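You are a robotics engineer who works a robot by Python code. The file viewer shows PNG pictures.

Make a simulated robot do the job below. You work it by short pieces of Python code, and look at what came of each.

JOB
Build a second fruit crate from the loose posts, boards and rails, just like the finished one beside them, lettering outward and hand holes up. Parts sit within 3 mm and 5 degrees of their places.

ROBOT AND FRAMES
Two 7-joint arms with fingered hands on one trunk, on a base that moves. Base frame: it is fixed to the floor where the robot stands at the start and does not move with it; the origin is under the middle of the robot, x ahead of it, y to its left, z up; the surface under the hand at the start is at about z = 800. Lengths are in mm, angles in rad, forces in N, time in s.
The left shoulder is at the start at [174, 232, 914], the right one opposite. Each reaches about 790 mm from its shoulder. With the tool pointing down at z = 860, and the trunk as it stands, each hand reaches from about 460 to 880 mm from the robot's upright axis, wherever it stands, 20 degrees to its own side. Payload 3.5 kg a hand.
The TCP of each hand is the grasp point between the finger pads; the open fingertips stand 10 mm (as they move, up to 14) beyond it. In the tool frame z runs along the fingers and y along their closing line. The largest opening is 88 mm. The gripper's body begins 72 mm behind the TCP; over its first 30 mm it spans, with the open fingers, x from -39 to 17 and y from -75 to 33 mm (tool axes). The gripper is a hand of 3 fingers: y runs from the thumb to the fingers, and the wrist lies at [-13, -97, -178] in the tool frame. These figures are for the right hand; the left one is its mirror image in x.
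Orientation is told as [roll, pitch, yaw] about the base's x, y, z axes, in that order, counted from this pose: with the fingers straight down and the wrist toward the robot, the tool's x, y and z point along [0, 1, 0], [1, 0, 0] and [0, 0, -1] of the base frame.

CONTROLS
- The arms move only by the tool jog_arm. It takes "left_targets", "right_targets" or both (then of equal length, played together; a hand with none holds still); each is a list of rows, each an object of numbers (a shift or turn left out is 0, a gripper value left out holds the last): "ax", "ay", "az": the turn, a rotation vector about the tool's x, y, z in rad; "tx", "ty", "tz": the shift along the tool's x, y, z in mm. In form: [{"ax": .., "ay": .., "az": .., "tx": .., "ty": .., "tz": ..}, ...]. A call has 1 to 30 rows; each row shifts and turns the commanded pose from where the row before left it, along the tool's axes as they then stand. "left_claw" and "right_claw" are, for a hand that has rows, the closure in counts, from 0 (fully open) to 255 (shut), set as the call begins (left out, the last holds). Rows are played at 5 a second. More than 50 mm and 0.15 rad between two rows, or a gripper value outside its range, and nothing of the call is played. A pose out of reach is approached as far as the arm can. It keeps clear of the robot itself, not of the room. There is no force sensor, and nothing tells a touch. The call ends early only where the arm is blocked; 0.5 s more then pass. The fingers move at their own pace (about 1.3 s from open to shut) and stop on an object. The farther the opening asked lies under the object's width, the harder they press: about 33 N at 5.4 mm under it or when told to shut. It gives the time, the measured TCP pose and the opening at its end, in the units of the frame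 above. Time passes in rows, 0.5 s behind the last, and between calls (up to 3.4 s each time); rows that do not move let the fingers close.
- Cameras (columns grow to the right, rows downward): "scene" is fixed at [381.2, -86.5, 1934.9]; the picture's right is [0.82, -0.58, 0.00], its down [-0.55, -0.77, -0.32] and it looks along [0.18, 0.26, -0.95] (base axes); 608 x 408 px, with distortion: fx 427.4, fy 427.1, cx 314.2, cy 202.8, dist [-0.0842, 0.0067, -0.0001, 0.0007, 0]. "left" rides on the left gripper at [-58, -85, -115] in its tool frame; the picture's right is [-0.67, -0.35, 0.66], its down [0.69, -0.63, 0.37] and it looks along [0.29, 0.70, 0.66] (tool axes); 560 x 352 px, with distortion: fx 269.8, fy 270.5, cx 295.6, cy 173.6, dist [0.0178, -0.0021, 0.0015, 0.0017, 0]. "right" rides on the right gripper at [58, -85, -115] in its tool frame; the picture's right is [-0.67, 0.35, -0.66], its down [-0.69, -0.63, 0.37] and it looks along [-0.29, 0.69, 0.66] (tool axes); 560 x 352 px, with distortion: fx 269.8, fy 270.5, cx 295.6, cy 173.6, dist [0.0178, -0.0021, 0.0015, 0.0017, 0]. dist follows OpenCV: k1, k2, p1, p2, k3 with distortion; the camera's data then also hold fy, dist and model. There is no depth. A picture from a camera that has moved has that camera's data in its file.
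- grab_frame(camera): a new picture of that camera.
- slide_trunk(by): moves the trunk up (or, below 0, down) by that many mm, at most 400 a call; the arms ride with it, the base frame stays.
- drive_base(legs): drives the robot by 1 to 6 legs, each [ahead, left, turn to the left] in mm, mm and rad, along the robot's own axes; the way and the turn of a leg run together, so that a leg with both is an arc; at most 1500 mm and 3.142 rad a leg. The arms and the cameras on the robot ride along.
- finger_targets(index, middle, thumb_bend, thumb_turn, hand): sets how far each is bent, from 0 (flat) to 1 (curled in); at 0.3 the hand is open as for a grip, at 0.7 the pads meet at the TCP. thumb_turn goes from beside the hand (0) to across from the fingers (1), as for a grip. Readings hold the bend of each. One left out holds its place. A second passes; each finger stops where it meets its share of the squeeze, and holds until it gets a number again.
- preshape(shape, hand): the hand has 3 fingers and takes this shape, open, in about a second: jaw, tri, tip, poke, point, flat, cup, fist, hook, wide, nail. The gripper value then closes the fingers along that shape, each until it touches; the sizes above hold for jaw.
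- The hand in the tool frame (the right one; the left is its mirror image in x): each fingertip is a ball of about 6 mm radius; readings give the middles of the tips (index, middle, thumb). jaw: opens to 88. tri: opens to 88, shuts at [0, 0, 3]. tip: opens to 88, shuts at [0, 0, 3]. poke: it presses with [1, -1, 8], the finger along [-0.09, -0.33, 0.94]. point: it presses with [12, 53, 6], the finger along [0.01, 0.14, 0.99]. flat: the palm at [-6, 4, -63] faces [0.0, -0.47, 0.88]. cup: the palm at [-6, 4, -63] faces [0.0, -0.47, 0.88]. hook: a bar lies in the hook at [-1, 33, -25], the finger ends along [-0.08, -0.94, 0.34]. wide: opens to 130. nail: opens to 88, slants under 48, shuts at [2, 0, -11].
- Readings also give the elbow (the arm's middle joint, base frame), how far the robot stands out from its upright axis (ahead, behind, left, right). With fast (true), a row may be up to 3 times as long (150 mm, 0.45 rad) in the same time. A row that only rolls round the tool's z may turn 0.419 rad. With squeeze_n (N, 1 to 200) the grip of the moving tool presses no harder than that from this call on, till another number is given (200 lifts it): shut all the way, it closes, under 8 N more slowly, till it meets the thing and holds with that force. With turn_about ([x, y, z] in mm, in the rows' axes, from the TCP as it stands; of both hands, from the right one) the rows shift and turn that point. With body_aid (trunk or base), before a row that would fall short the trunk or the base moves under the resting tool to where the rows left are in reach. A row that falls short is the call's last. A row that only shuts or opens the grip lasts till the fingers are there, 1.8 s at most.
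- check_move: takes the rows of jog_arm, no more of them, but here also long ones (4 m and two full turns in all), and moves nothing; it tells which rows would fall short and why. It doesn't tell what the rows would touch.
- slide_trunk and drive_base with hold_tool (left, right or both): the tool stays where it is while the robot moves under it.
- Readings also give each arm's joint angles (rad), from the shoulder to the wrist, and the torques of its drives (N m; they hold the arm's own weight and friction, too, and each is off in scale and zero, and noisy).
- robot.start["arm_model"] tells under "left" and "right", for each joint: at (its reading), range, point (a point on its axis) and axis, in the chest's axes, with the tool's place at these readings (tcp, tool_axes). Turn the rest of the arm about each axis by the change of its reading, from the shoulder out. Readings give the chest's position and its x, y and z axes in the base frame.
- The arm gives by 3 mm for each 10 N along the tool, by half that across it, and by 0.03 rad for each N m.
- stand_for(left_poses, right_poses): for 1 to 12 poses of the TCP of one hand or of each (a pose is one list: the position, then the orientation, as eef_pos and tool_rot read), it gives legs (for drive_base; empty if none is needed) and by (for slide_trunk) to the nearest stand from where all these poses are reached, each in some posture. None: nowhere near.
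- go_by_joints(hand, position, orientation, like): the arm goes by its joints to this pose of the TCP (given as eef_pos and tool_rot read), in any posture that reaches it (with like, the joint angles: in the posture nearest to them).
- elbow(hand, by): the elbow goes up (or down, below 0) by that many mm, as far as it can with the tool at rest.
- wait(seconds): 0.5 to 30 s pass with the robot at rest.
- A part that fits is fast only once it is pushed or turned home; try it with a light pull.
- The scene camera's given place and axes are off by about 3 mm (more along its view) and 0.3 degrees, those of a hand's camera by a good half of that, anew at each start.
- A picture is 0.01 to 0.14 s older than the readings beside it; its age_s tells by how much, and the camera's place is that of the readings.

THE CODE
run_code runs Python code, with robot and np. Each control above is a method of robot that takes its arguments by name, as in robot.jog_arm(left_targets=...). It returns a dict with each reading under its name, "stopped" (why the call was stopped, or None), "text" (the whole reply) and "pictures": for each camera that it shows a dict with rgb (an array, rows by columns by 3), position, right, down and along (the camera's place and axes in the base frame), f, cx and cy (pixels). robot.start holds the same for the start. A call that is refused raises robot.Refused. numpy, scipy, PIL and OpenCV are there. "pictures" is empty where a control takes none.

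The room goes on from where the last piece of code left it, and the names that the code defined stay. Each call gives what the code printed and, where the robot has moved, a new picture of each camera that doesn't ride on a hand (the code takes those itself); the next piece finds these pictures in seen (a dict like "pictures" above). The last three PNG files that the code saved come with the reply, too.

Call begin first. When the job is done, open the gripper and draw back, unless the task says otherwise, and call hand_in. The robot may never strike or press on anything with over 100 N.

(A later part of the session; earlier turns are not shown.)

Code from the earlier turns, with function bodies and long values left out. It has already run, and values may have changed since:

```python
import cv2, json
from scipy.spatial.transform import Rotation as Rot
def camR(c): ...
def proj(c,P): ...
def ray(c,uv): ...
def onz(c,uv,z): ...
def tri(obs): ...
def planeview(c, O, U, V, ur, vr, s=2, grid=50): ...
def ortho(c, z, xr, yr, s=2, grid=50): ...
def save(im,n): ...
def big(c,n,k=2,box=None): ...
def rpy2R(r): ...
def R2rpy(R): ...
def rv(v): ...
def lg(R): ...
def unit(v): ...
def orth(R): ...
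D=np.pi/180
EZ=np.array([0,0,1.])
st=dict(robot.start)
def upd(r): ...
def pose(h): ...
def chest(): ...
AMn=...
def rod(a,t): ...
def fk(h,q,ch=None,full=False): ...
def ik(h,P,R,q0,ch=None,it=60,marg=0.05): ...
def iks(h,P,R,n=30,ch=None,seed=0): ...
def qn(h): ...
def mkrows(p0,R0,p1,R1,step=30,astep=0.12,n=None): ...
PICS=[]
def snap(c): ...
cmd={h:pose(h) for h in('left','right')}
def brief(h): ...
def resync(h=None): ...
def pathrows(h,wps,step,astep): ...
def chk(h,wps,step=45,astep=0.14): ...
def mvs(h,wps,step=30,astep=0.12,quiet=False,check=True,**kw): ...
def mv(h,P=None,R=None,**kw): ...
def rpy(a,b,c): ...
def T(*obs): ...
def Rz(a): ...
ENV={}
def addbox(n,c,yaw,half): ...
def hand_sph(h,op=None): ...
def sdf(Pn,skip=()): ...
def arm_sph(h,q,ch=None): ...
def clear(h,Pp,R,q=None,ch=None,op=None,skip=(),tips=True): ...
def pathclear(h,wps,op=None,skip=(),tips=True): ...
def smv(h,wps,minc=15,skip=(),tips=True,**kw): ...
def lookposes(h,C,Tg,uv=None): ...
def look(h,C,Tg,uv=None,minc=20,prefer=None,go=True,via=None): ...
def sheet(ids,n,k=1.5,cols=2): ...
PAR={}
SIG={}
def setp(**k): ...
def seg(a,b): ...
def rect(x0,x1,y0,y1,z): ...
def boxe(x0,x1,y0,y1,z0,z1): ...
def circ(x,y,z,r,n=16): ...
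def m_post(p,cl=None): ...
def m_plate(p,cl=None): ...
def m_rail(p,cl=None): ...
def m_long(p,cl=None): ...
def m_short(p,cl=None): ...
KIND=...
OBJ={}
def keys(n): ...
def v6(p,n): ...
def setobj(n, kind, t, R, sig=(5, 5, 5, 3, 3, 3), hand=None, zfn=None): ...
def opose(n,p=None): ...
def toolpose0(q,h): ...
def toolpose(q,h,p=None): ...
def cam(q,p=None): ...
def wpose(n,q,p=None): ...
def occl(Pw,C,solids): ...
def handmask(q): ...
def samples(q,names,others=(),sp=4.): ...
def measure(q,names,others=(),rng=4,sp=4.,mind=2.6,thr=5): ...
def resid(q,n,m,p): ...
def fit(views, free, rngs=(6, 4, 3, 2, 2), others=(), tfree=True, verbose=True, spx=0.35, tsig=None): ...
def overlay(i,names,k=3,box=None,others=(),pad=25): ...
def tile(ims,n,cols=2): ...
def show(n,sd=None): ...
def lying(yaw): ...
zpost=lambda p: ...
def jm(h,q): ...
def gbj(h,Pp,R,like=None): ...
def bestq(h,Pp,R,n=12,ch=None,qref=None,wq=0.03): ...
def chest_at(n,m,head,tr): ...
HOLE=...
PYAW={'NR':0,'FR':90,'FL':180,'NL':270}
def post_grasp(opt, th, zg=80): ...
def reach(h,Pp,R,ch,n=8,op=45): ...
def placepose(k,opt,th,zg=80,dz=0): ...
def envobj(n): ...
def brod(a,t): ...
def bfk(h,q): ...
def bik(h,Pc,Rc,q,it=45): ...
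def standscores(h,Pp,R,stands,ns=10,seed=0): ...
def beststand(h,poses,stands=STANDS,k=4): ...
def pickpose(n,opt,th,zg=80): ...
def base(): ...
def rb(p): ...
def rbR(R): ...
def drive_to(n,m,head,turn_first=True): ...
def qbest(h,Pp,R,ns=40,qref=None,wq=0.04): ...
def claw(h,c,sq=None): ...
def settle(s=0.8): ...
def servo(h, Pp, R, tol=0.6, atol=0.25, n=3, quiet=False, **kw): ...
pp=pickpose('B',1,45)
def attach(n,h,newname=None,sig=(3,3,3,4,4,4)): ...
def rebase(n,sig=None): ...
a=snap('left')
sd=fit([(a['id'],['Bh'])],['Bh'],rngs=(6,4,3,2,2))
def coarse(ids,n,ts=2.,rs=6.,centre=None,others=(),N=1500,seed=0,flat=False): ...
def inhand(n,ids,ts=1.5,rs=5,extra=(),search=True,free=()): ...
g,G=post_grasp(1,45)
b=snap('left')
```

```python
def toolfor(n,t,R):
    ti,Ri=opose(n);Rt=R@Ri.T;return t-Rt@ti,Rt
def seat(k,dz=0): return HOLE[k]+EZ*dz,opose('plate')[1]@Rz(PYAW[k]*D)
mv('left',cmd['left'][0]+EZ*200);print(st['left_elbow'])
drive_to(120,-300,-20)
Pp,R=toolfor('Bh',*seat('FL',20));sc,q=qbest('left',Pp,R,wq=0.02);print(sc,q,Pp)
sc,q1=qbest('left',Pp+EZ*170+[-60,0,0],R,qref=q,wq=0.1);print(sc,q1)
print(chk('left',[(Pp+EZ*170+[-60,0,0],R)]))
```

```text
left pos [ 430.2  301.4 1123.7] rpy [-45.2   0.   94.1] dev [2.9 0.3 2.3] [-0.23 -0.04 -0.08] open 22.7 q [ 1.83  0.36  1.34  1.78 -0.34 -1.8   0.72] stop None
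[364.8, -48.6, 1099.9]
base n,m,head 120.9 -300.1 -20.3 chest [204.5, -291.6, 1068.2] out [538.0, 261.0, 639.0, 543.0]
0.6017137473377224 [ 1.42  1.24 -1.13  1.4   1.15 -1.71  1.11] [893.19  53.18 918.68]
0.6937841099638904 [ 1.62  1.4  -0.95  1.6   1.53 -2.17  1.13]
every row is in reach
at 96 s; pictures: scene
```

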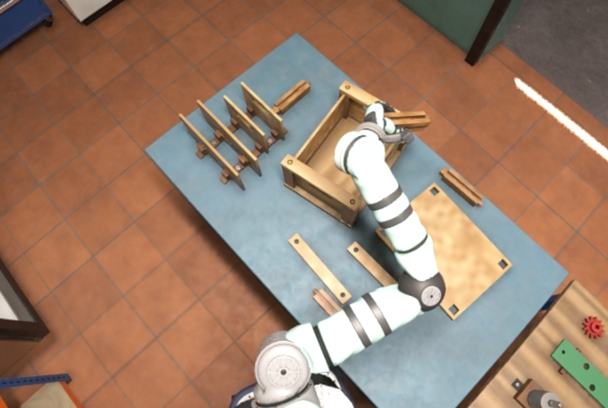

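```python
P1=Pp+EZ*230+[-90,-20,0]
sc,q1=qbest('left',P1,R,qref=q,wq=0.1);print(sc,q1)
gbj('left',P1,R,q1);resync('left');print(st['left_elbow'])
smv('left',[(Pp+EZ*100,R),(Pp+EZ*45,R)]);settle();print(st['left_elbow'])
a=snap('left');inhand('Bh',[a['id']],extra=['plate'])
print(v6(PAR,'T%dl'%a['id']))
save(overlay(a['id'],['Bh','plate','D'],3),'left')
```

```text
0.6789176952929292 [ 2.11  1.46 -1.41  1.63  1.76 -2.18  1.2 ]
left pos [ 803.7   32.1 1148. ] rpy [42.1 -2.1  1.7] dev [ 0.5 -1.1 -0.7] [ 0.24  0.04 -0.09] open 21.4 q [ 2.09  1.47 -1.36  1.65  1.78 -2.23  1.22] stop None
[507.2, 116.6, 1199.0]
left pos [893.6  52.  961. ] rpy [41.8 -2.3  1.9] dev [ 0.4 -1.2 -2.7] [ 0.02 -0.2   0.13] open 21.4 q [ 1.67  1.31 -1.41  1.43  1.29 -1.67  1.13] stop None
[551.6, 102.8, 1124.3]
29/Bh:n59 m0.87 29/plate:n72 m0.11
Bh t [-58.83 -19.    57.26] x [0.063, -0.97, -0.233] z [0.684, 0.212, -0.698] yaw -86.30 d [-0.24  0.55  0.48 -0.17  0.38 -0.22] sd [0.24 0.44 1.08 0.87 1.01 0.43]
[-0.62  0.54 -0.08 -0.    0.02  0.07]
at 104 s; pictures: scene, left.png
```

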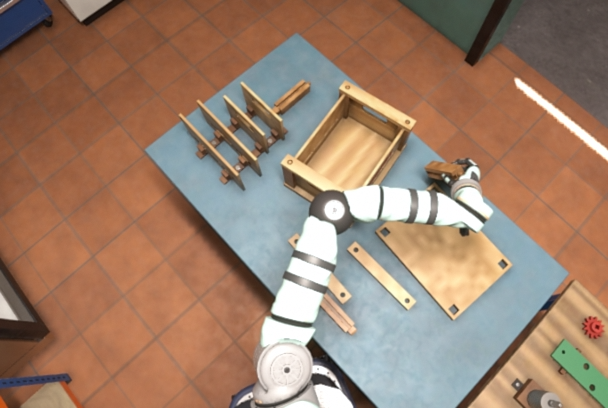

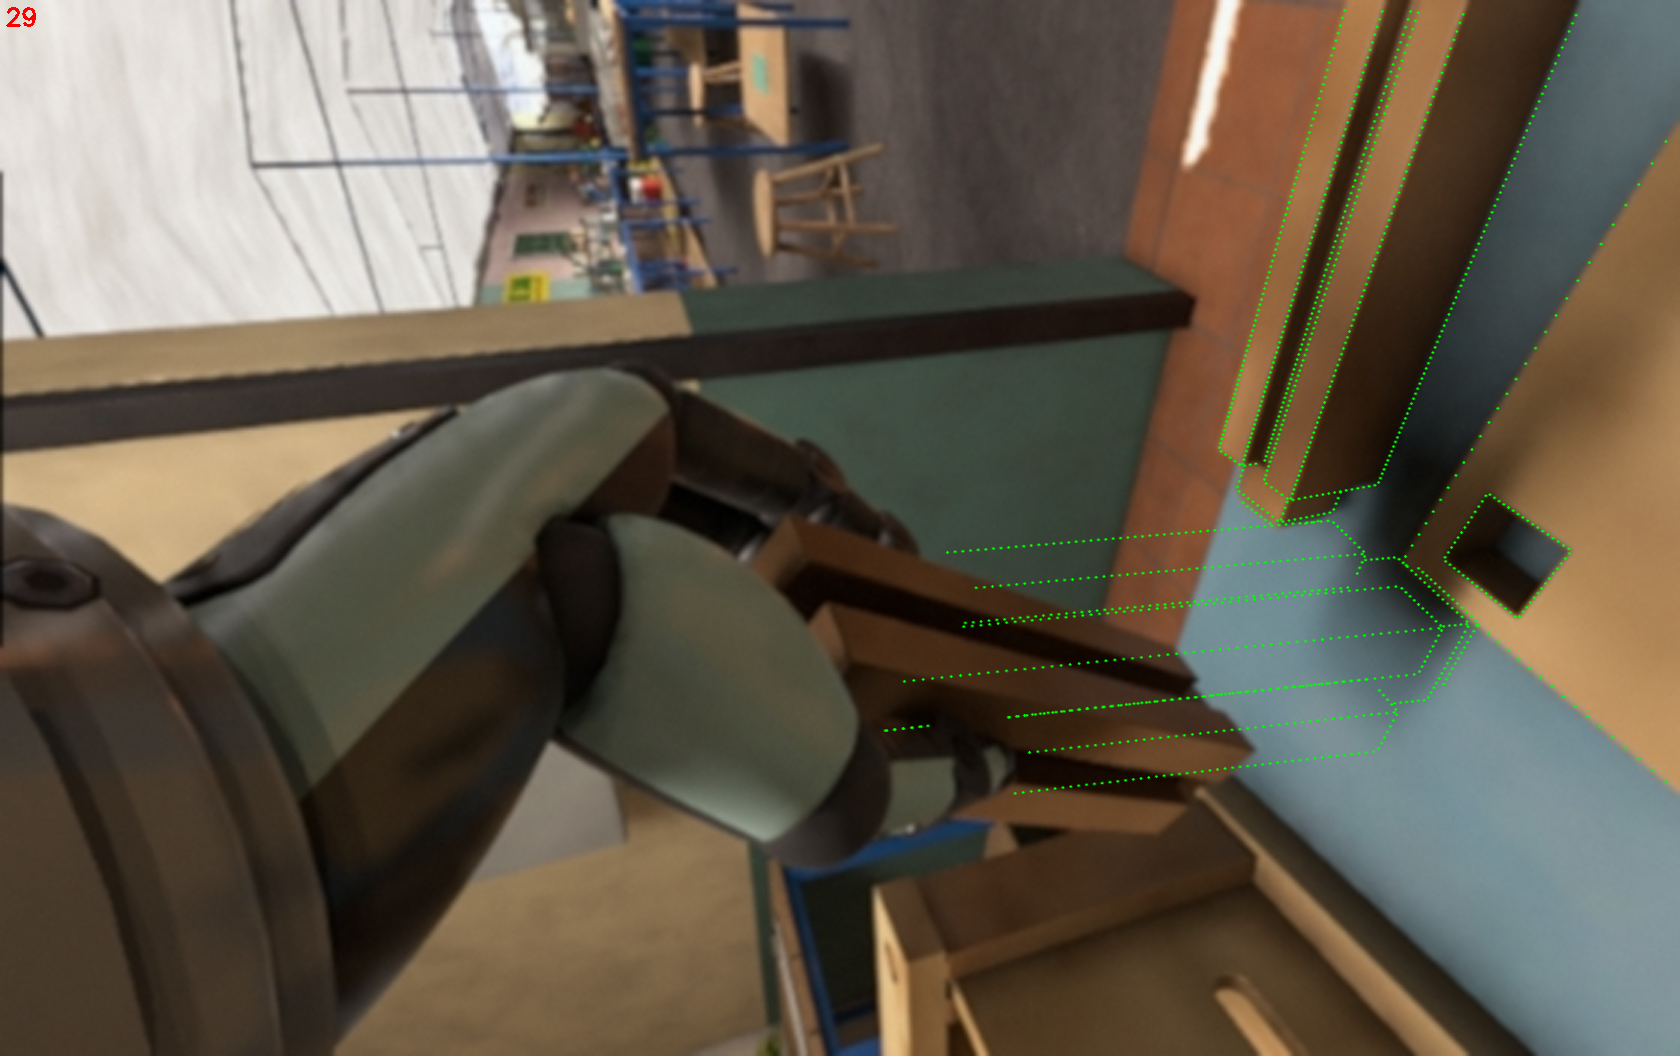

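```python
g,G=post_grasp(1,80);setobj('Bh','post',-G.T@g+[0,0,2],G.T,(3,3,3,4,4,4),hand='left')
coarse([29],'Bh',2,8,N=4000);inhand('Bh',[29],extra=['plate'],rs=3)
print(st['left_fingertips'],st['left_opening'])
settle(3);b=snap('left');inhand('Bh',[b['id']],rs=2,ts=1)
print(st['left_fingertips'],st['left_opening'])
tile([overlay(29,['Bh'],4,(220,140,480,320)),overlay(b['id'],['Bh'],4,(220,140,480,320))],'left')
```

```text
29/Bh:n162 m0.16 29/plate:n78 m0.12
Bh t [-10.91  -3.12  79.24] x [0.007, -1.0, 0.006] z [0.127, -0.005, -0.992] yaw -89.62 d [-0.74 -1.37 -3.88  0.59 -0.49  0.39] sd [0.16 0.28 0.79 0.38 0.32 0.22]
[[-6.5, 15.3, 2.6], [9.0, 16.2, 2.1], [0.1, -17.5, 1.1]] 21.4
30/Bh:n164 m0.15
Bh t [-8.14 -2.17 78.93] x [-0.032, -0.999, 0.008] z [0.114, -0.012, -0.993] yaw -91.84 d [-0.12 -0.52 -0.14  0.8  -0.39 -0.19] sd [0.19 0.33 0.87 0.45 0.36 0.25]
[[-1.1, 14.4, 2.7], [8.7, 15.9, 3.0], [0.5, -17.5, 1.7]] 20.8
at 107 s; pictures: scene
```

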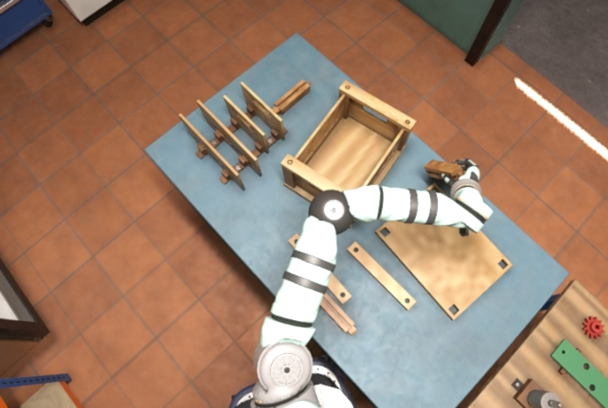

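```python
Pp,R=toolfor('Bh',*seat('FL',50));print(Pp,np.degrees(R2rpy(R)),qbest('left',Pp,R),chk('left',[(Pp,R),(Pp-EZ*50,R)]),pathclear('left',[(Pp,R),(Pp-EZ*50,R)]))
smv('left',[(Pp+EZ*15,R),(Pp,R)],astep=0.08);settle(1.5)
a=snap('left');inhand('Bh',[a['id']],extra=['plate'],rs=3);print(st['left_fingertips'],st['left_opening'])
save(overlay(a['id'],['Bh','plate','D'],3),'l%d'%a['id'])
```

```text
[895.49  53.1  946.68] [6.52 0.68 1.74] (np.float64(0.9511316471741247), array([ 1.41,  1.39, -1.  ,  1.26,  1.62, -1.35,  0.86])) every row is in reach (np.float64(61.6), 'D', 1)
left pos [895.8  53.3 947. ] rpy [6.3 0.6 1.8] dev [0.3 0.2 0.3] [-0.22 -0.06  0.09] open 20.6 q [ 1.61  1.46 -1.31  1.31  1.7  -1.24  0.87] stop None
31/Bh:n150 m0.12 31/plate:n78 m0.10
Bh t [-5.69 -1.36 80.66] x [-0.024, -1.0, 0.017] z [0.086, -0.019, -0.996] yaw -91.38 d [ 0.48  0.46  1.95 -0.98  1.03 -0.55] sd [0.2  0.29 0.81 0.35 0.29 0.22]
[[-1.1, 14.4, 2.7], [8.7, 15.9, 3.0], [0.5, -17.5, 1.7]] 20.6
at 110 s; pictures: scene, l31.png
```

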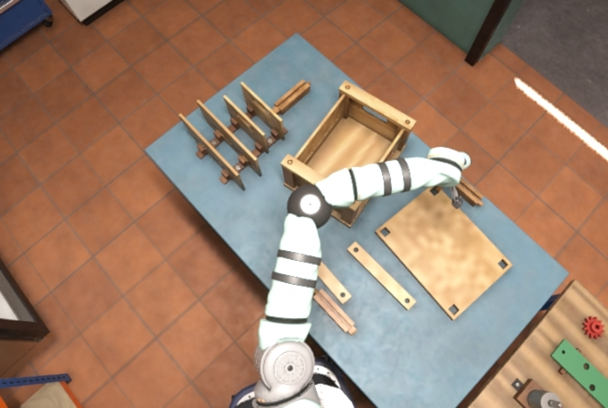

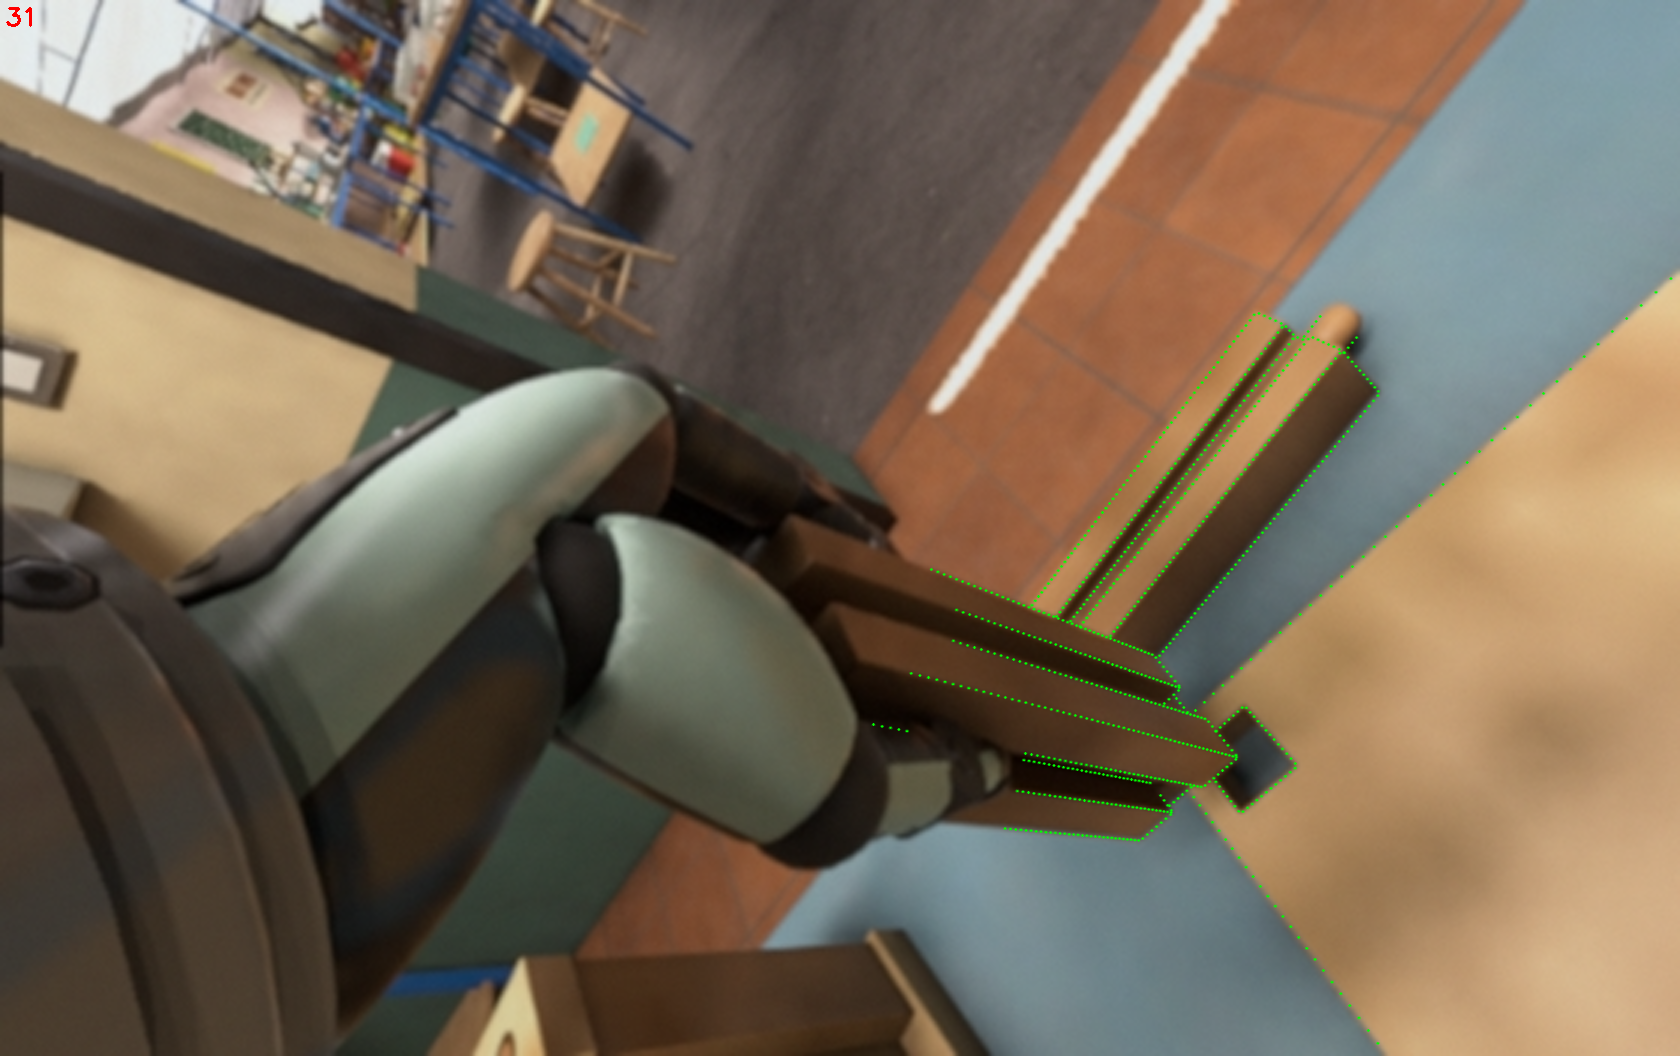

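```python
def other(h): return 'left' if h=='right' else 'right'
def body_sph(h):
    p,R=pose(h);S=hand_sph(h);return np.r_[np.c_[S[:,:3]@R.T+p,S[:,3]],arm_sph(h,qn(h))]
def held_sph(h):
    out=[]
    for n in HELD.get(h,[]):
        p,R=pose(h);t,r=opose(n);k=OBJ[n]['kind']
        L={'post':[(0,0,z) for z in(0,40,80,120)],'rail':[(x,0,7) for x in(-100,-50,0,50,100)],'long':[(0,y,z) for y in np.linspace(-115,115,7) for z in(10,60,110)],'short':[(0,y,z) for y in np.linspace(-75,75,5) for z in(10,60,110)]}[k]
        out+=[np.r_[p+R@(t+r@np.array(l,float)),22] for l in L]
    return np.array(out).reshape(-1,4)
HELD={'left':['Bh']}
def armgap(h,Pp,R,q=None):
    S=hand_sph(h);S=np.c_[S[:,:3]@R.T+Pp,S[:,3]]
    if q is not None:S=np.r_[S,arm_sph(h,q)]
    O=np.r_[body_sph(other(h)),held_sph(other(h))]
    return (np.linalg.norm(S[:,None,:3]-O[None,:,:3],axis=2)-S[:,None,3]-O[None,:,3]).min()
def plan_look(h,Cs,Tg,minc=20,uvs=None,k=5,wq=0.05):
    uvs=uvs or([(190,130),(130,200),(280,70)] if h=='right' else[(390,130),(450,200),(300,70)]);c=[]
    for C in np.array(Cs,float).reshape(-1,3):
        for uv in uvs:
            for p,R in list(lookposes(h,C,Tg,uv))[::2]:
                if clear(h,p,R)[0]>minc and armgap(h,p,R)>30:c.append((p,R,C,uv))
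    if not c: print('none');return []
    cp,cR=chest();ns=6;rs=np.random.RandomState(0);rg=AMn[h]['rg']
    Pc=np.repeat([cR.T@(x[0]-cp) for x in c],ns,0);Rc=np.repeat([cR.T@x[1] for x in c],ns,0);q0=rs.uniform(rg[:,0],rg[:,1],(len(Pc),7));q0[::ns]=qn(h)
    q,ok,pts=bik(h,Pc,Rc,q0);out=[]
    for i in np.where(ok)[0]:
        x=c[i//ns];mg=min(jm(h,q[i]),q[i,3]-0.3)
        if mg<0.12:continue
        S=arm_sph(h,q[i]);ca=(sdf(S[:,:3])[0]-55).min();Sc=(S[:,:3]-cp)@cR
        if ca<25 or((np.abs(Sc[3:,1])<215)&(Sc[3:,0]<200)&(Sc[3:,2]<430)).any() or armgap(h,x[0],x[1],q[i])<30:continue
        out.append((min(mg,0.4)+min(ca,80)/300-wq*np.abs(q[i]-qn(h)).sum(),x[0],x[1],q[i],x[2],x[3]))
    out.sort(key=lambda t:-t[0])
    for o in out[:k]:print(round(o[0],2),o[1].round(0),np.degrees(R2rpy(o[2])).round(0),o[3],o[4],o[5],clear(h,o[1],o[2],o[3])[:2],round(armgap(h,o[1],o[2],o[3])))
    return out
def pathgap(h,wps):
    p,R=cmd[h];g=1e9
    for P1,R1 in wps:
        P1=p if P1 is None else np.array(P1,float);R1=R if R1 is None else R1;w=lg(R.T@R1)
        for t in np.linspace(0,1,12)[1:]:g=min(g,armgap(h,p+(P1-p)*t,R@rv(w*t)))
        p,R=P1,R1
    return round(g)
brief('right')
LK=plan_look('right',[[850,-110,900],[800,-100,900],[880,-120,910],[760,-60,900]],HOLE['FL']+EZ*35)
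```

```text
right pos [ 547.7 -620.3 1120.1] rpy [ 30.   44.9 -12.3] dev [-0.7  0.8  0.2] [-0.09 -0.04 -0.09] open 87.5 q [ 1.82  1.5  -0.98  1.6  -1.69  2.25 -2.84] stop None
at 110 s; pictures: none, as the robot has not moved
```

```python
LK=plan_look('right',[[780,-180,920],[740,-130,920],[700,-130,920],[720,-200,930],[660,-100,920]],HOLE['FL']+EZ*35)
```

```text
0.25 [735. -47. 913.] [-94.  47. 130.] [ 1.76 -0.01 -1.38  1.   -1.54  0.32  0.54] [ 720. -200.  930.] (130, 200) (np.float64(44.1), 'plate') 103
0.25 [735. -47. 913.] [-94.  47. 130.] [ 1.77 -0.01 -1.4   1.   -1.51  0.31  0.53] [ 720. -200.  930.] (130, 200) (np.float64(44.1), 'plate') 103
0.25 [735. -47. 913.] [-94.  47. 130.] [ 1.82 -0.   -1.47  1.   -1.38  0.25  0.51] [ 720. -200.  930.] (130, 200) (np.float64(44.1), 'plate') 103
0.23 [747. -48. 936.] [-88.  28. 129.] [ 1.76 -0.02 -1.31  0.94 -1.19  0.32  0.49] [ 720. -200.  930.] (130, 200) (np.float64(81.5), 'plate') 91
0.23 [747. -48. 936.] [-88.  28. 129.] [ 1.73 -0.03 -1.26  0.94 -1.3   0.36  0.52] [ 720. -200.  930.] (130, 200) (np.float64(81.5), 'plate') 91
at 110 s; pictures: none, as the robot has not moved
```

```python
o=LK[3];print(fk('right',o[3],None,True)[2][3])
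wps=[([690,-230,1080],o[2]),(o[1],o[2])]
print(chk('right',wps),pathclear('right',wps),pathgap('right',wps))
smv('right',wps,step=40,astep=0.14);settle(1);print(st['right_elbow'])
def pair():
    a=snap('left');b=snap('right');b['grp']=a['id'];a['grp']=a['id']
    b['tpleft']=toolpose0(a,'left');a['tpright']=toolpose0(b,'right');return a['id'],b['id']
def relerr(n,k,i,dz=0):
    t,R=wpose(n,PICS[i]);t0,R0=seat(k,dz);e=t-R[:,2]*16-(t0-EZ*16)
    print('tenon tip off',e.round(2),'tilt/yaw',np.degrees(lg(R@R0.T)).round(2));return e
i,j=pair()
rebase('Bh');sd=fit([(i,['Bh','plate','D']),(j,['Bh','plate','D'])],['Bh','D'],rngs=(4,3,2,2));show('Bh',sd);show('D',sd);relerr('Bh','FL',i)
print(v6(PAR,'T%dl'%i),v6(PAR,'T%dr'%i))
tile([overlay(i,['Bh','plate'],4,(280,150,480,320)),overlay(j,['Bh','plate','D'],2)],'s%d'%i)
```

```text
[ 503.83 -460.02 1027.81]
every row is in reach (np.float64(61.6), 'stuff', 26) 91
right pos [746.4 -46.3 936.5] rpy [-87.8  28.1 129.5] dev [-0.1  1.7  0.1] [ 0.12 -0.02  0.11] open 87.5 q [ 1.65 -0.04 -1.15  0.99 -1.57  0.43  0.62] stop None
[498.1, -461.0, 1005.5]
32/Bh:n150 m0.16 32/plate:n78 m0.10 32/D:n189 m0.18 33/Bh:n197 m0.10 33/plate:n138 m0.11 33/D:n125 m0.16
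Bh t [-7.84 -1.58 80.57] x [0.006, -1.0, 0.021] z [0.087, -0.02, -0.996] yaw -89.67 d [-2.15 -0.22 -0.09 -0.22 -0.03  1.71] sd [0.1  0.12 0.29 0.18 0.17 0.18]
D t [953.86  75.63 815.83] x [0.985, 0.172, 0.0] z [0.172, -0.985, 0.0] yaw 9.90 d [-3.14 -1.37  0.    0.    0.    1.9 ] sd [0.17 0.18 0.   0.   0.   0.12]
tenon tip off [ 0.05  1.37 48.39] tilt/yaw [ 1.31 -0.39 -1.92]
[-0.79 -0.08 -0.55 -0.02  0.07  0.07] [-0.25  0.53  0.44  0.02 -0.06  0.02]
at 117 s; pictures: scene
```

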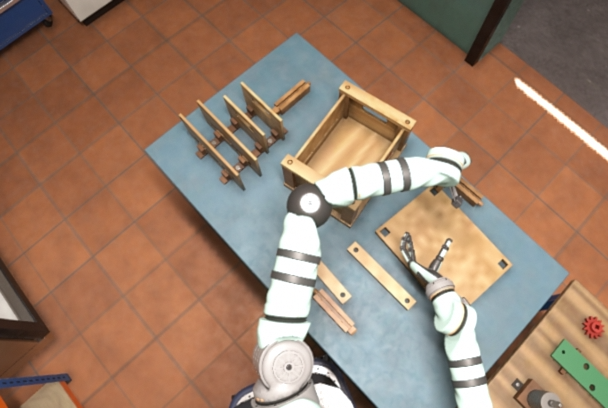

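View /workdir/runs/start0/s32.png

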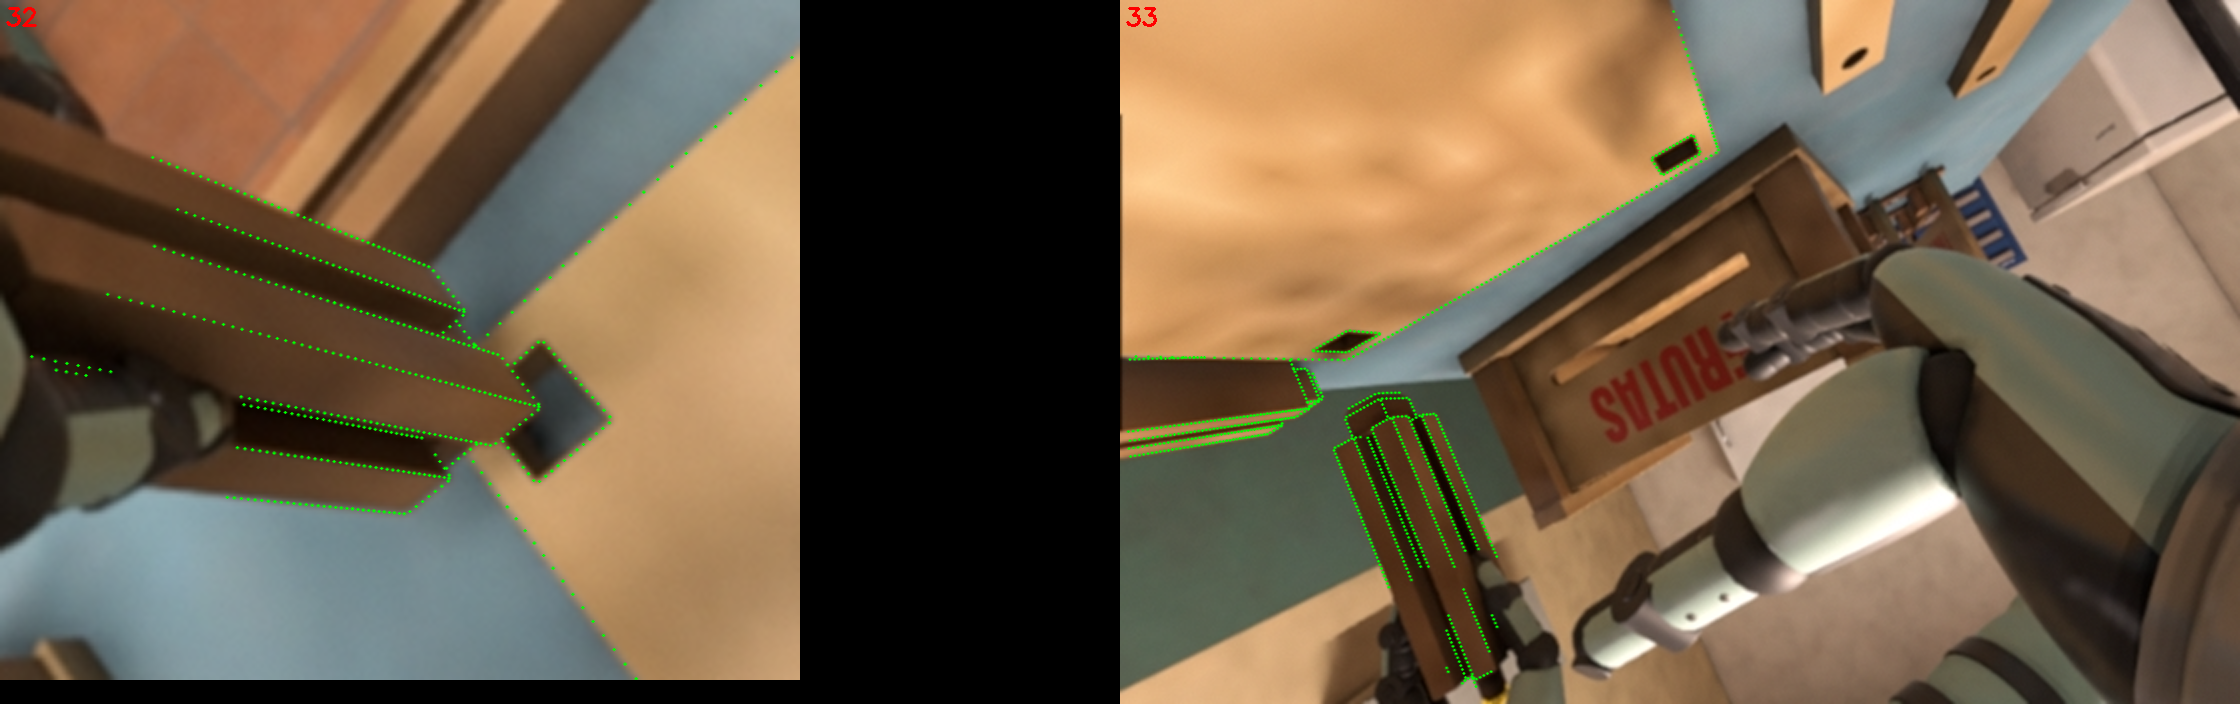

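```python
_save=save
def save(im,n):
    f=min(1,1990/max(im.shape[:2]))
    if f<1: im=cv2.resize(im,None,fx=f,fy=f,interpolation=cv2.INTER_AREA)
    _save(im,n)
def steer(n,i,t,R,step=10,**kw):
    h=OBJ[n]['hand'];t0,R0=wpose(n,PICS[i]);dR=R@R0.T;p,r=cmd[h]
    mv(h,t+dR@(p-t0),dR@r,step=step,astep=0.05,quiet=True,**kw)
def meas(n,k,ctx=('plate',),pic=False,search=False):
    i,j=pair()
    if search: coarse([i,j],n,1,2)
    else: rebase(n)
    sd=fit([(i,[n]+list(ctx)),(j,[n]+list(ctx))],[n],rngs=(4,3,2,2));e=relerr(n,k,i);print('  in hand',opose(n)[0],st[OBJ[n]['hand']+'_opening'])
    if pic: tile([overlay(i,[n]+list(ctx),1.7),overlay(j,[n]+list(ctx),1.7)],'s%d'%i)
    return i,e
steer('Bh',i,*seat('FL',21));settle(.7)
i,e=meas('Bh','FL',('plate','D'))
steer('Bh',i,*seat('FL',19));settle(.7)
i,e=meas('Bh','FL',('plate','D'),pic=True)
```

```text
34/Bh:n140 m0.16 34/plate:n60 m0.06 34/D:n208 m0.17 35/Bh:n167 m0.12 35/plate:n123 m0.10 35/D:n120 m0.12
tenon tip off [-0.32 -0.58 20.57] tilt/yaw [-0.37  0.27 -0.24]
  in hand [-7.91 -1.52 80.42] 20.1
36/Bh:n144 m0.18 36/plate:n63 m0.05 36/D:n208 m0.18 37/Bh:n178 m0.12 37/plate:n124 m0.11 37/D:n121 m0.12
tenon tip off [-0.75 -0.53 20.54] tilt/yaw [ 0.27  0.17 -1.11]
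  in hand [-7.63 -1.81 80.58] 20.1
at 121 s; pictures: scene, s36.png
```

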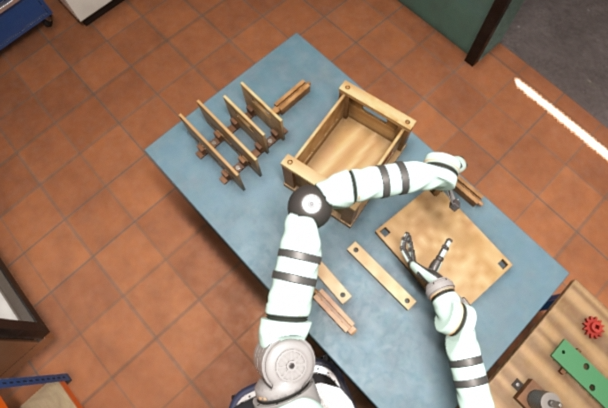

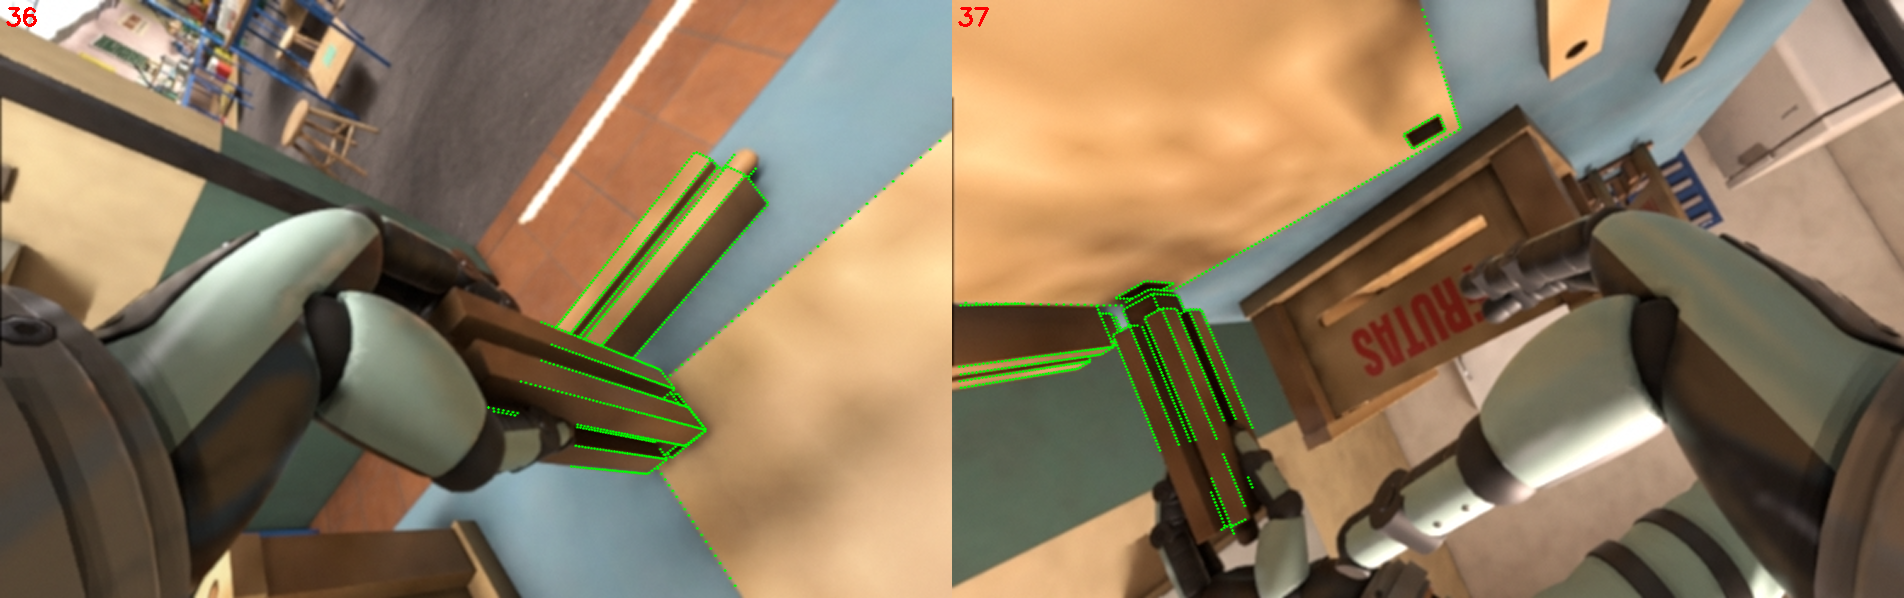

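```python
steer('Bh',i,*seat('FL',8),step=4);settle(.5);brief('left')
i,e=meas('Bh','FL',('plate','D'))
if e[2]<10.5 and np.linalg.norm(e[:2])<1.5:
    mv('left',cmd['left'][0]-EZ*(e[2]+1),step=4);settle(.5)
    i,e=meas('Bh','FL',('plate','D'))
big(PICS[i+1],'r%d'%i,6,(40,120,220,340))
```

```text
left pos [896.7  56.7 906.9] rpy [5.  0.9 5.3] dev [0.3 1.6 1.7] [-0.34  0.13  0.27] open 20.0 q [ 1.55  1.45 -1.31  1.32  1.63 -1.17  0.95] stop None
38/Bh:n141 m0.16 38/plate:n54 m0.04 38/D:n222 m0.18 39/Bh:n152 m0.12 39/plate:n117 m0.10 39/D:n121 m0.14
tenon tip off [ 0.34 -0.04  7.74] tilt/yaw [-0.8  0.3  0.1]
  in hand [-8.68 -2.39 80.44] 20.0
left pos [894.7  55.2 898.7] rpy [5.  0.7 5.2] dev [-1.7  0.1  2.2] [-0.26 -0.03  0.22] open 20.1 q [ 1.53  1.45 -1.32  1.32  1.61 -1.15  0.96] stop None
40/Bh:n142 m0.14 40/plate:n52 m0.06 40/D:n224 m0.16 41/Bh:n153 m0.12 41/plate:n105 m0.11 41/D:n117 m0.13
tenon tip off [0.4  0.09 0.68] tilt/yaw [-0.06 -0.24  0.6 ]
  in hand [-7.94 -1.62 80.43] 20.1
at 124 s; pictures: scene, r40.png
```

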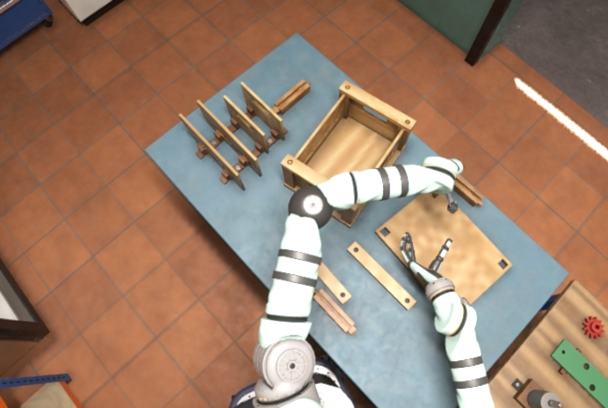

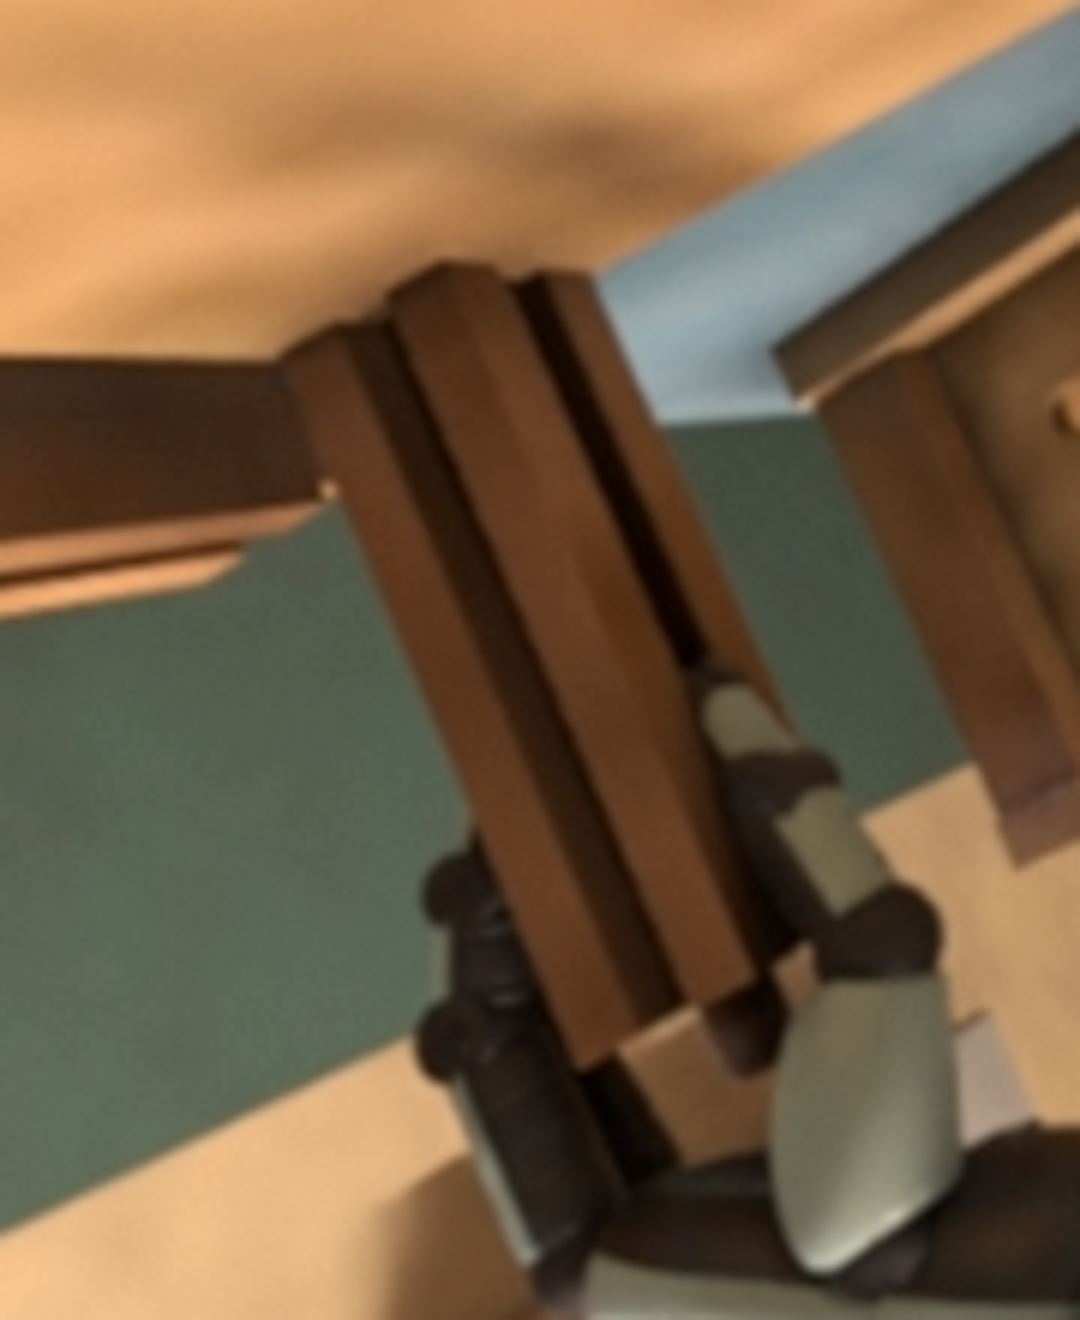

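```python
def standing(k):
    t,R=seat(k);setobj(k,'post',t,R,(1,1,1.5,1.5,1.5,2));envobj(k)
def rep(k,sd=None):
    t,R=opose(k);t0,R0=seat(k);print(k,'base off',(t-t0).round(2),'top off',(t+R[:,2]*120-t0-EZ*120).round(2),'rot',np.degrees(lg(R@R0.T)).round(2))
mv('left',cmd['left'][0]-EZ*1,quiet=True)
claw('left',150);settle(.5);claw('left',60);settle(.5)
b=snap('right');standing('FL');fit([(b['id'],['FL','plate','D'])],['FL'],rngs=(3,2));rep('FL')
mv('left',cmd['left'][0]+EZ*80,step=15);settle(.5);HELD['left']=[]
i,j=pair();fit([(i,['FL','plate','D']),(j,['FL','plate','D'])],['FL'],rngs=(3,2,2));rep('FL')
tile([overlay(i,['FL','plate'],1.7),overlay(j,['FL','plate'],1.7)],'s%d'%i)
```

```text
left opening 38.2 [[-5.2, 23.5, 2.4], [10.5, 24.0, 2.9], [0.4, -25.9, 1.7]] [0.54, 0.54, 0.51, 1.0] None
left opening 65.0 [[-5.2, 40.3, 2.6], [9.9, 40.6, 3.5], [0.4, -41.2, 2.8]] [0.4, 0.4, 0.41, 0.99] None
42/FL:n210 m0.12 42/plate:n105 m0.09 42/D:n118 m0.12
FL base off [ 0.06 -0.67  0.73] top off [ 0.56 -0.29  0.73] rot [-0.18  0.24 -0.59]
left pos [895.6  56.1 976.8] rpy [4.9 0.9 5.3] dev [-0.8  1.   1.3] [-0.39  0.13  0.28] open 65.1 q [ 1.66  1.46 -1.25  1.27  1.74 -1.36  0.93] stop None
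43/FL:n179 m0.17 43/plate:n41 m0.12 43/D:n182 m0.19 44/FL:n239 m0.13 44/plate:n105 m0.10 44/D:n118 m0.14
FL base off [ 0.12 -0.09  0.59] top off [0.44 0.13 0.59] rot [-0.1   0.15 -0.25]
at 130 s; pictures: scene, s43.png
```

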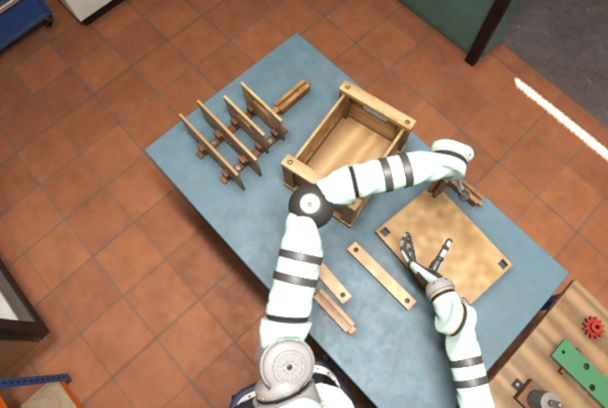

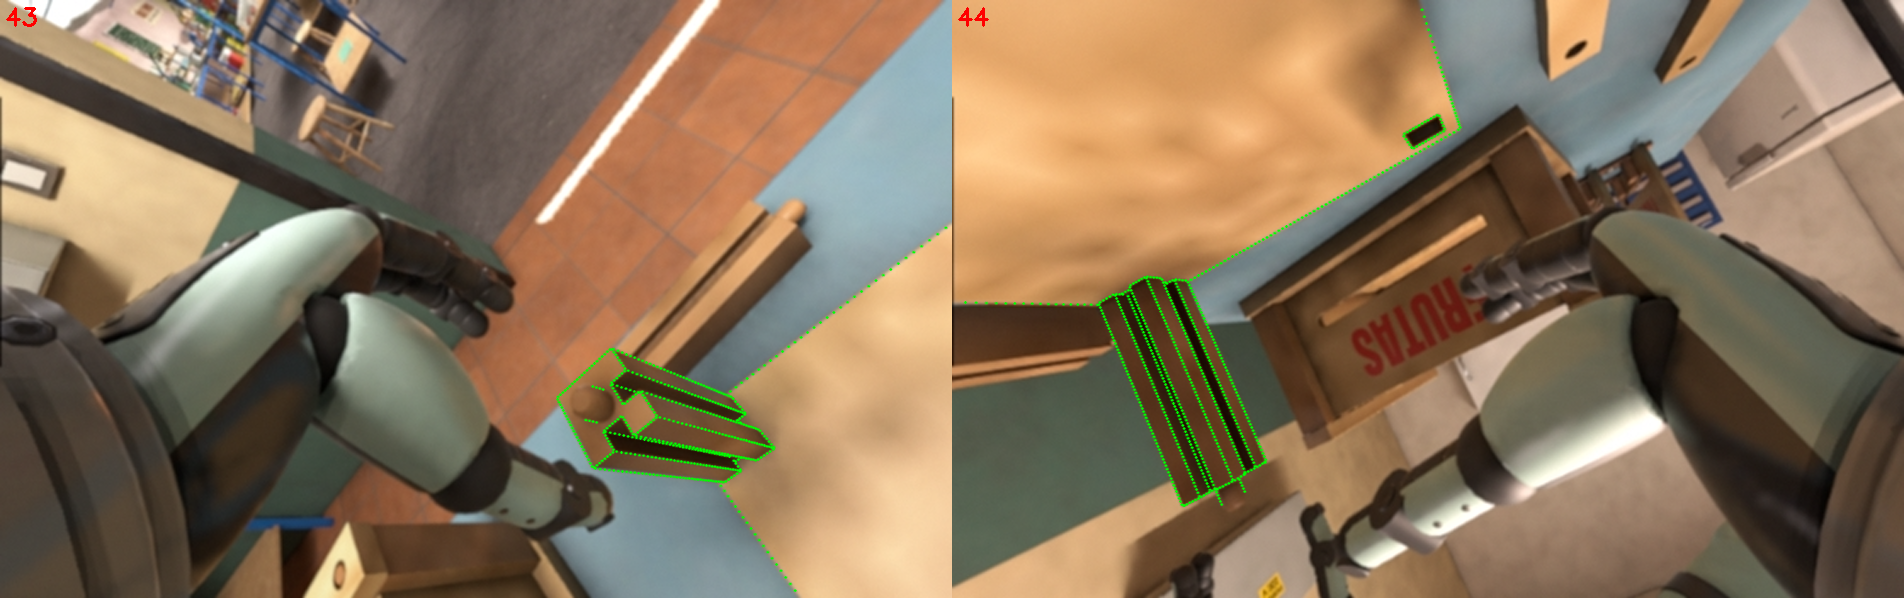

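```python
smv('left',[(cmd['left'][0]+[-120,0,120],None)],skip=('FL',));smv('right',[([640,-260,1080],None)])
for k in HOLE: HOLE[k]=HOLE[k]+EZ*0.5
envobj('D')
S2=[(n-abs(hd)*0.9,m,hd,tr) for n in(140,) for m in range(-650,351,100) for hd in(-30,-20,0,20,30) for tr in(120,)]
for n,h,opt,th in[('D','left',2,0),('D','right',2,0),('D','right',2,25),('D','right',2,45)]:
    pp=pickpose(n,opt,th,70);print(n,h,opt,th,clear(h,*pp,op=55,skip=(n,),tips=False)[:2],beststand(h,[pp],S2))
for k,h,opt,th in[('NR','left',2,0),('FR','left',2,0),('NL','left',2,0),('NR','right',2,0),('FR','right',2,0),('NR','right',2,85),('FR','left',1,85),('NL','left',1,85),('NR','left',1,85)]:
    pp=placepose(k,opt,th,70,dz=10);print(k,h,opt,th,clear(h,*pp,op=32)[:2],beststand(h,[pp]))
```

```text
left pos [ 776.1   56.4 1094. ] rpy [5.  0.6 5.1] dev [-0.3  1.3 -1.5] [-0.31 -0.15  0.1 ] open 65.1 q [ 1.85  1.77 -1.15  1.69  2.01 -1.77  1.18] stop None
right pos [ 639.  -258.4 1080.5] rpy [-87.8  28.1 129.5] dev [-1.   1.6  0.5] [ 0.12 -0.02  0.11] open 87.5 q [ 1.72  0.84 -1.04  2.06 -1.82  0.58  1.29] stop None
D left 2 0 (np.float64(-13.5), 'FL') [(-1.0, (113.0, -650, -30)), (-1.0, (122.0, -650, -20)), (-1.0, (140.0, -650, 0)), (-1.0, (122.0, -650, 20))]
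D right 2 0 (np.float64(-17.6), 'FL') [(-1.0, (113.0, -650, -30)), (-1.0, (122.0, -650, -20)), (-1.0, (140.0, -650, 0)), (-1.0, (122.0, -650, 20))]
D right 2 25 (np.float64(19.1), 'FL') [(0.65, (113.0, -50, 30)), (0.59, (113.0, -150, 30)), (0.51, (113.0, 50, 30)), (0.43, (122.0, -50, 20))]
D right 2 45 (np.float64(21.6), 'plate') [(0.55, (113.0, -150, 30)), (0.52, (113.0, -50, 30)), (0.37, (113.0, -250, 30)), (0.29, (122.0, -50, 20))]
NR left 2 0 (np.float64(20.9), 'r2') [(-1.0, (122.0, -650, -20)), (-1.0, (140.0, -650, 0)), (-1.0, (122.0, -650, 20)), (-1.0, (122.0, -550, -20))]
FR left 2 0 (np.float64(32.9), 'plate') [(0.29, (2.0, -450, -20)), (0.29, (2.0, -550, -20)), (0.29, (122.0, -650, 20)), (0.29, (122.0, -550, -20))]
NL left 2 0 (np.float64(-11.3), 'crate') [(-1.0, (122.0, -650, -20)), (-1.0, (140.0, -650, 0)), (-1.0, (122.0, -650, 20)), (-1.0, (122.0, -550, -20))]
NR right 2 0 (np.float64(3.9), 'r2') [(0.42, (122.0, 250, 20)), (0.42, (20.0, -150, 0)), (0.42, (20.0, 250, 0)), (0.42, (122.0, 350, 20))]
FR right 2 0 (np.float64(16.9), 'table') [(0.55, (140.0, 50, 0)), (0.55, (122.0, 50, 20)), (0.55, (2.0, -50, 20)), (0.53, (2.0, -150, 20))]
NR right 2 85 (np.float64(70.4), 'plate') [(1.1, (20.0, 50, 0)), (0.98, (20.0, -50, 0)), (0.93, (20.0, -150, 0)), (0.91, (20.0, 150, 0))]
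FR left 1 85 (np.float64(70.7), 'plate') [(0.36, (122.0, -450, -20)), (0.29, (122.0, -350, -20)), (0.08, (122.0, -550, -20)), (-1.0, (140.0, -650, 0))]
NL left 1 85 (np.float64(30.6), 'crate') [(0.95, (122.0, -650, -20)), (0.79, (2.0, -450, -20)), (0.7, (140.0, -650, 0)), (0.66, (2.0, -350, -20))]
NR left 1 85 (np.float64(70.4), 'plate') [(0.7, (122.0, -450, -20)), (0.68, (122.0, -350, -20)), (0.67, (122.0, -250, -20)), (0.57, (140.0, -450, 0))]
at 134 s; pictures: scene
```

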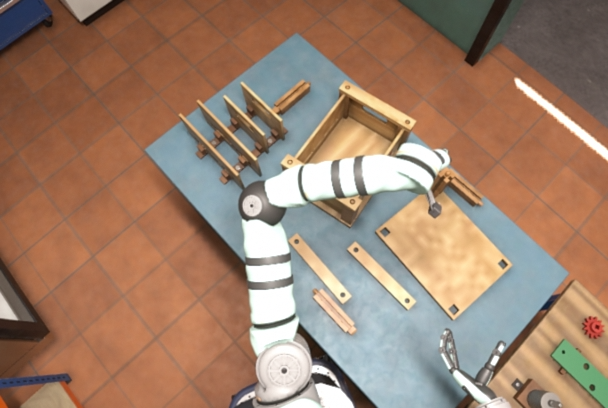

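```python
smv('left',[(rb([480,330,1160]),None)])
drive_to(60,-150,-20);drive_to(113,-100,30)
pp=pickpose('D',2,45,85);pp=(pp[0]+EZ*1.3,pp[1])
sc,q=qbest('right',*pp,wq=0.02);print(sc,q)
P1=pp[0]+EZ*260+[-100,-60,0];sc,q1=qbest('right',P1,pp[1],qref=q,wq=0.1);print(sc,q1,qn('right'))
print(chk('right',[(P1,pp[1])]),pathgap('right',[(P1,pp[1])]),pose('right')[0])
```

```text
left pos [ 701.7  -56.6 1162.3] rpy [5.  0.7 5.2] dev [0.7 1.7 2.3] [-0.33  0.02  0.22] open 65.1 q [ 2.23  1.62 -1.22  1.87  2.36 -2.25  1.76] stop None
base n,m,head 55.1 -145.7 -20.1 chest [126.6, -149.9, 1060.7] out [543.0, 261.0, 553.0, 408.0]
base n,m,head 115.6 -103.6 29.5 chest [168.5, -56.3, 1061.2] out [543.0, 256.0, 553.0, 408.0]
0.5755827320189488 [ 1.05  1.15 -0.78  0.88  2.16 -0.65  0.45]
0.753722644212584 [ 0.82  1.71 -0.24  1.53  2.11 -1.06  1.19] [ 1.72  0.85 -1.03  2.06 -1.82  0.59  1.29]
every row is in reach 234 [ 423.   291.7 1080.8]
at 144 s; pictures: scene
```

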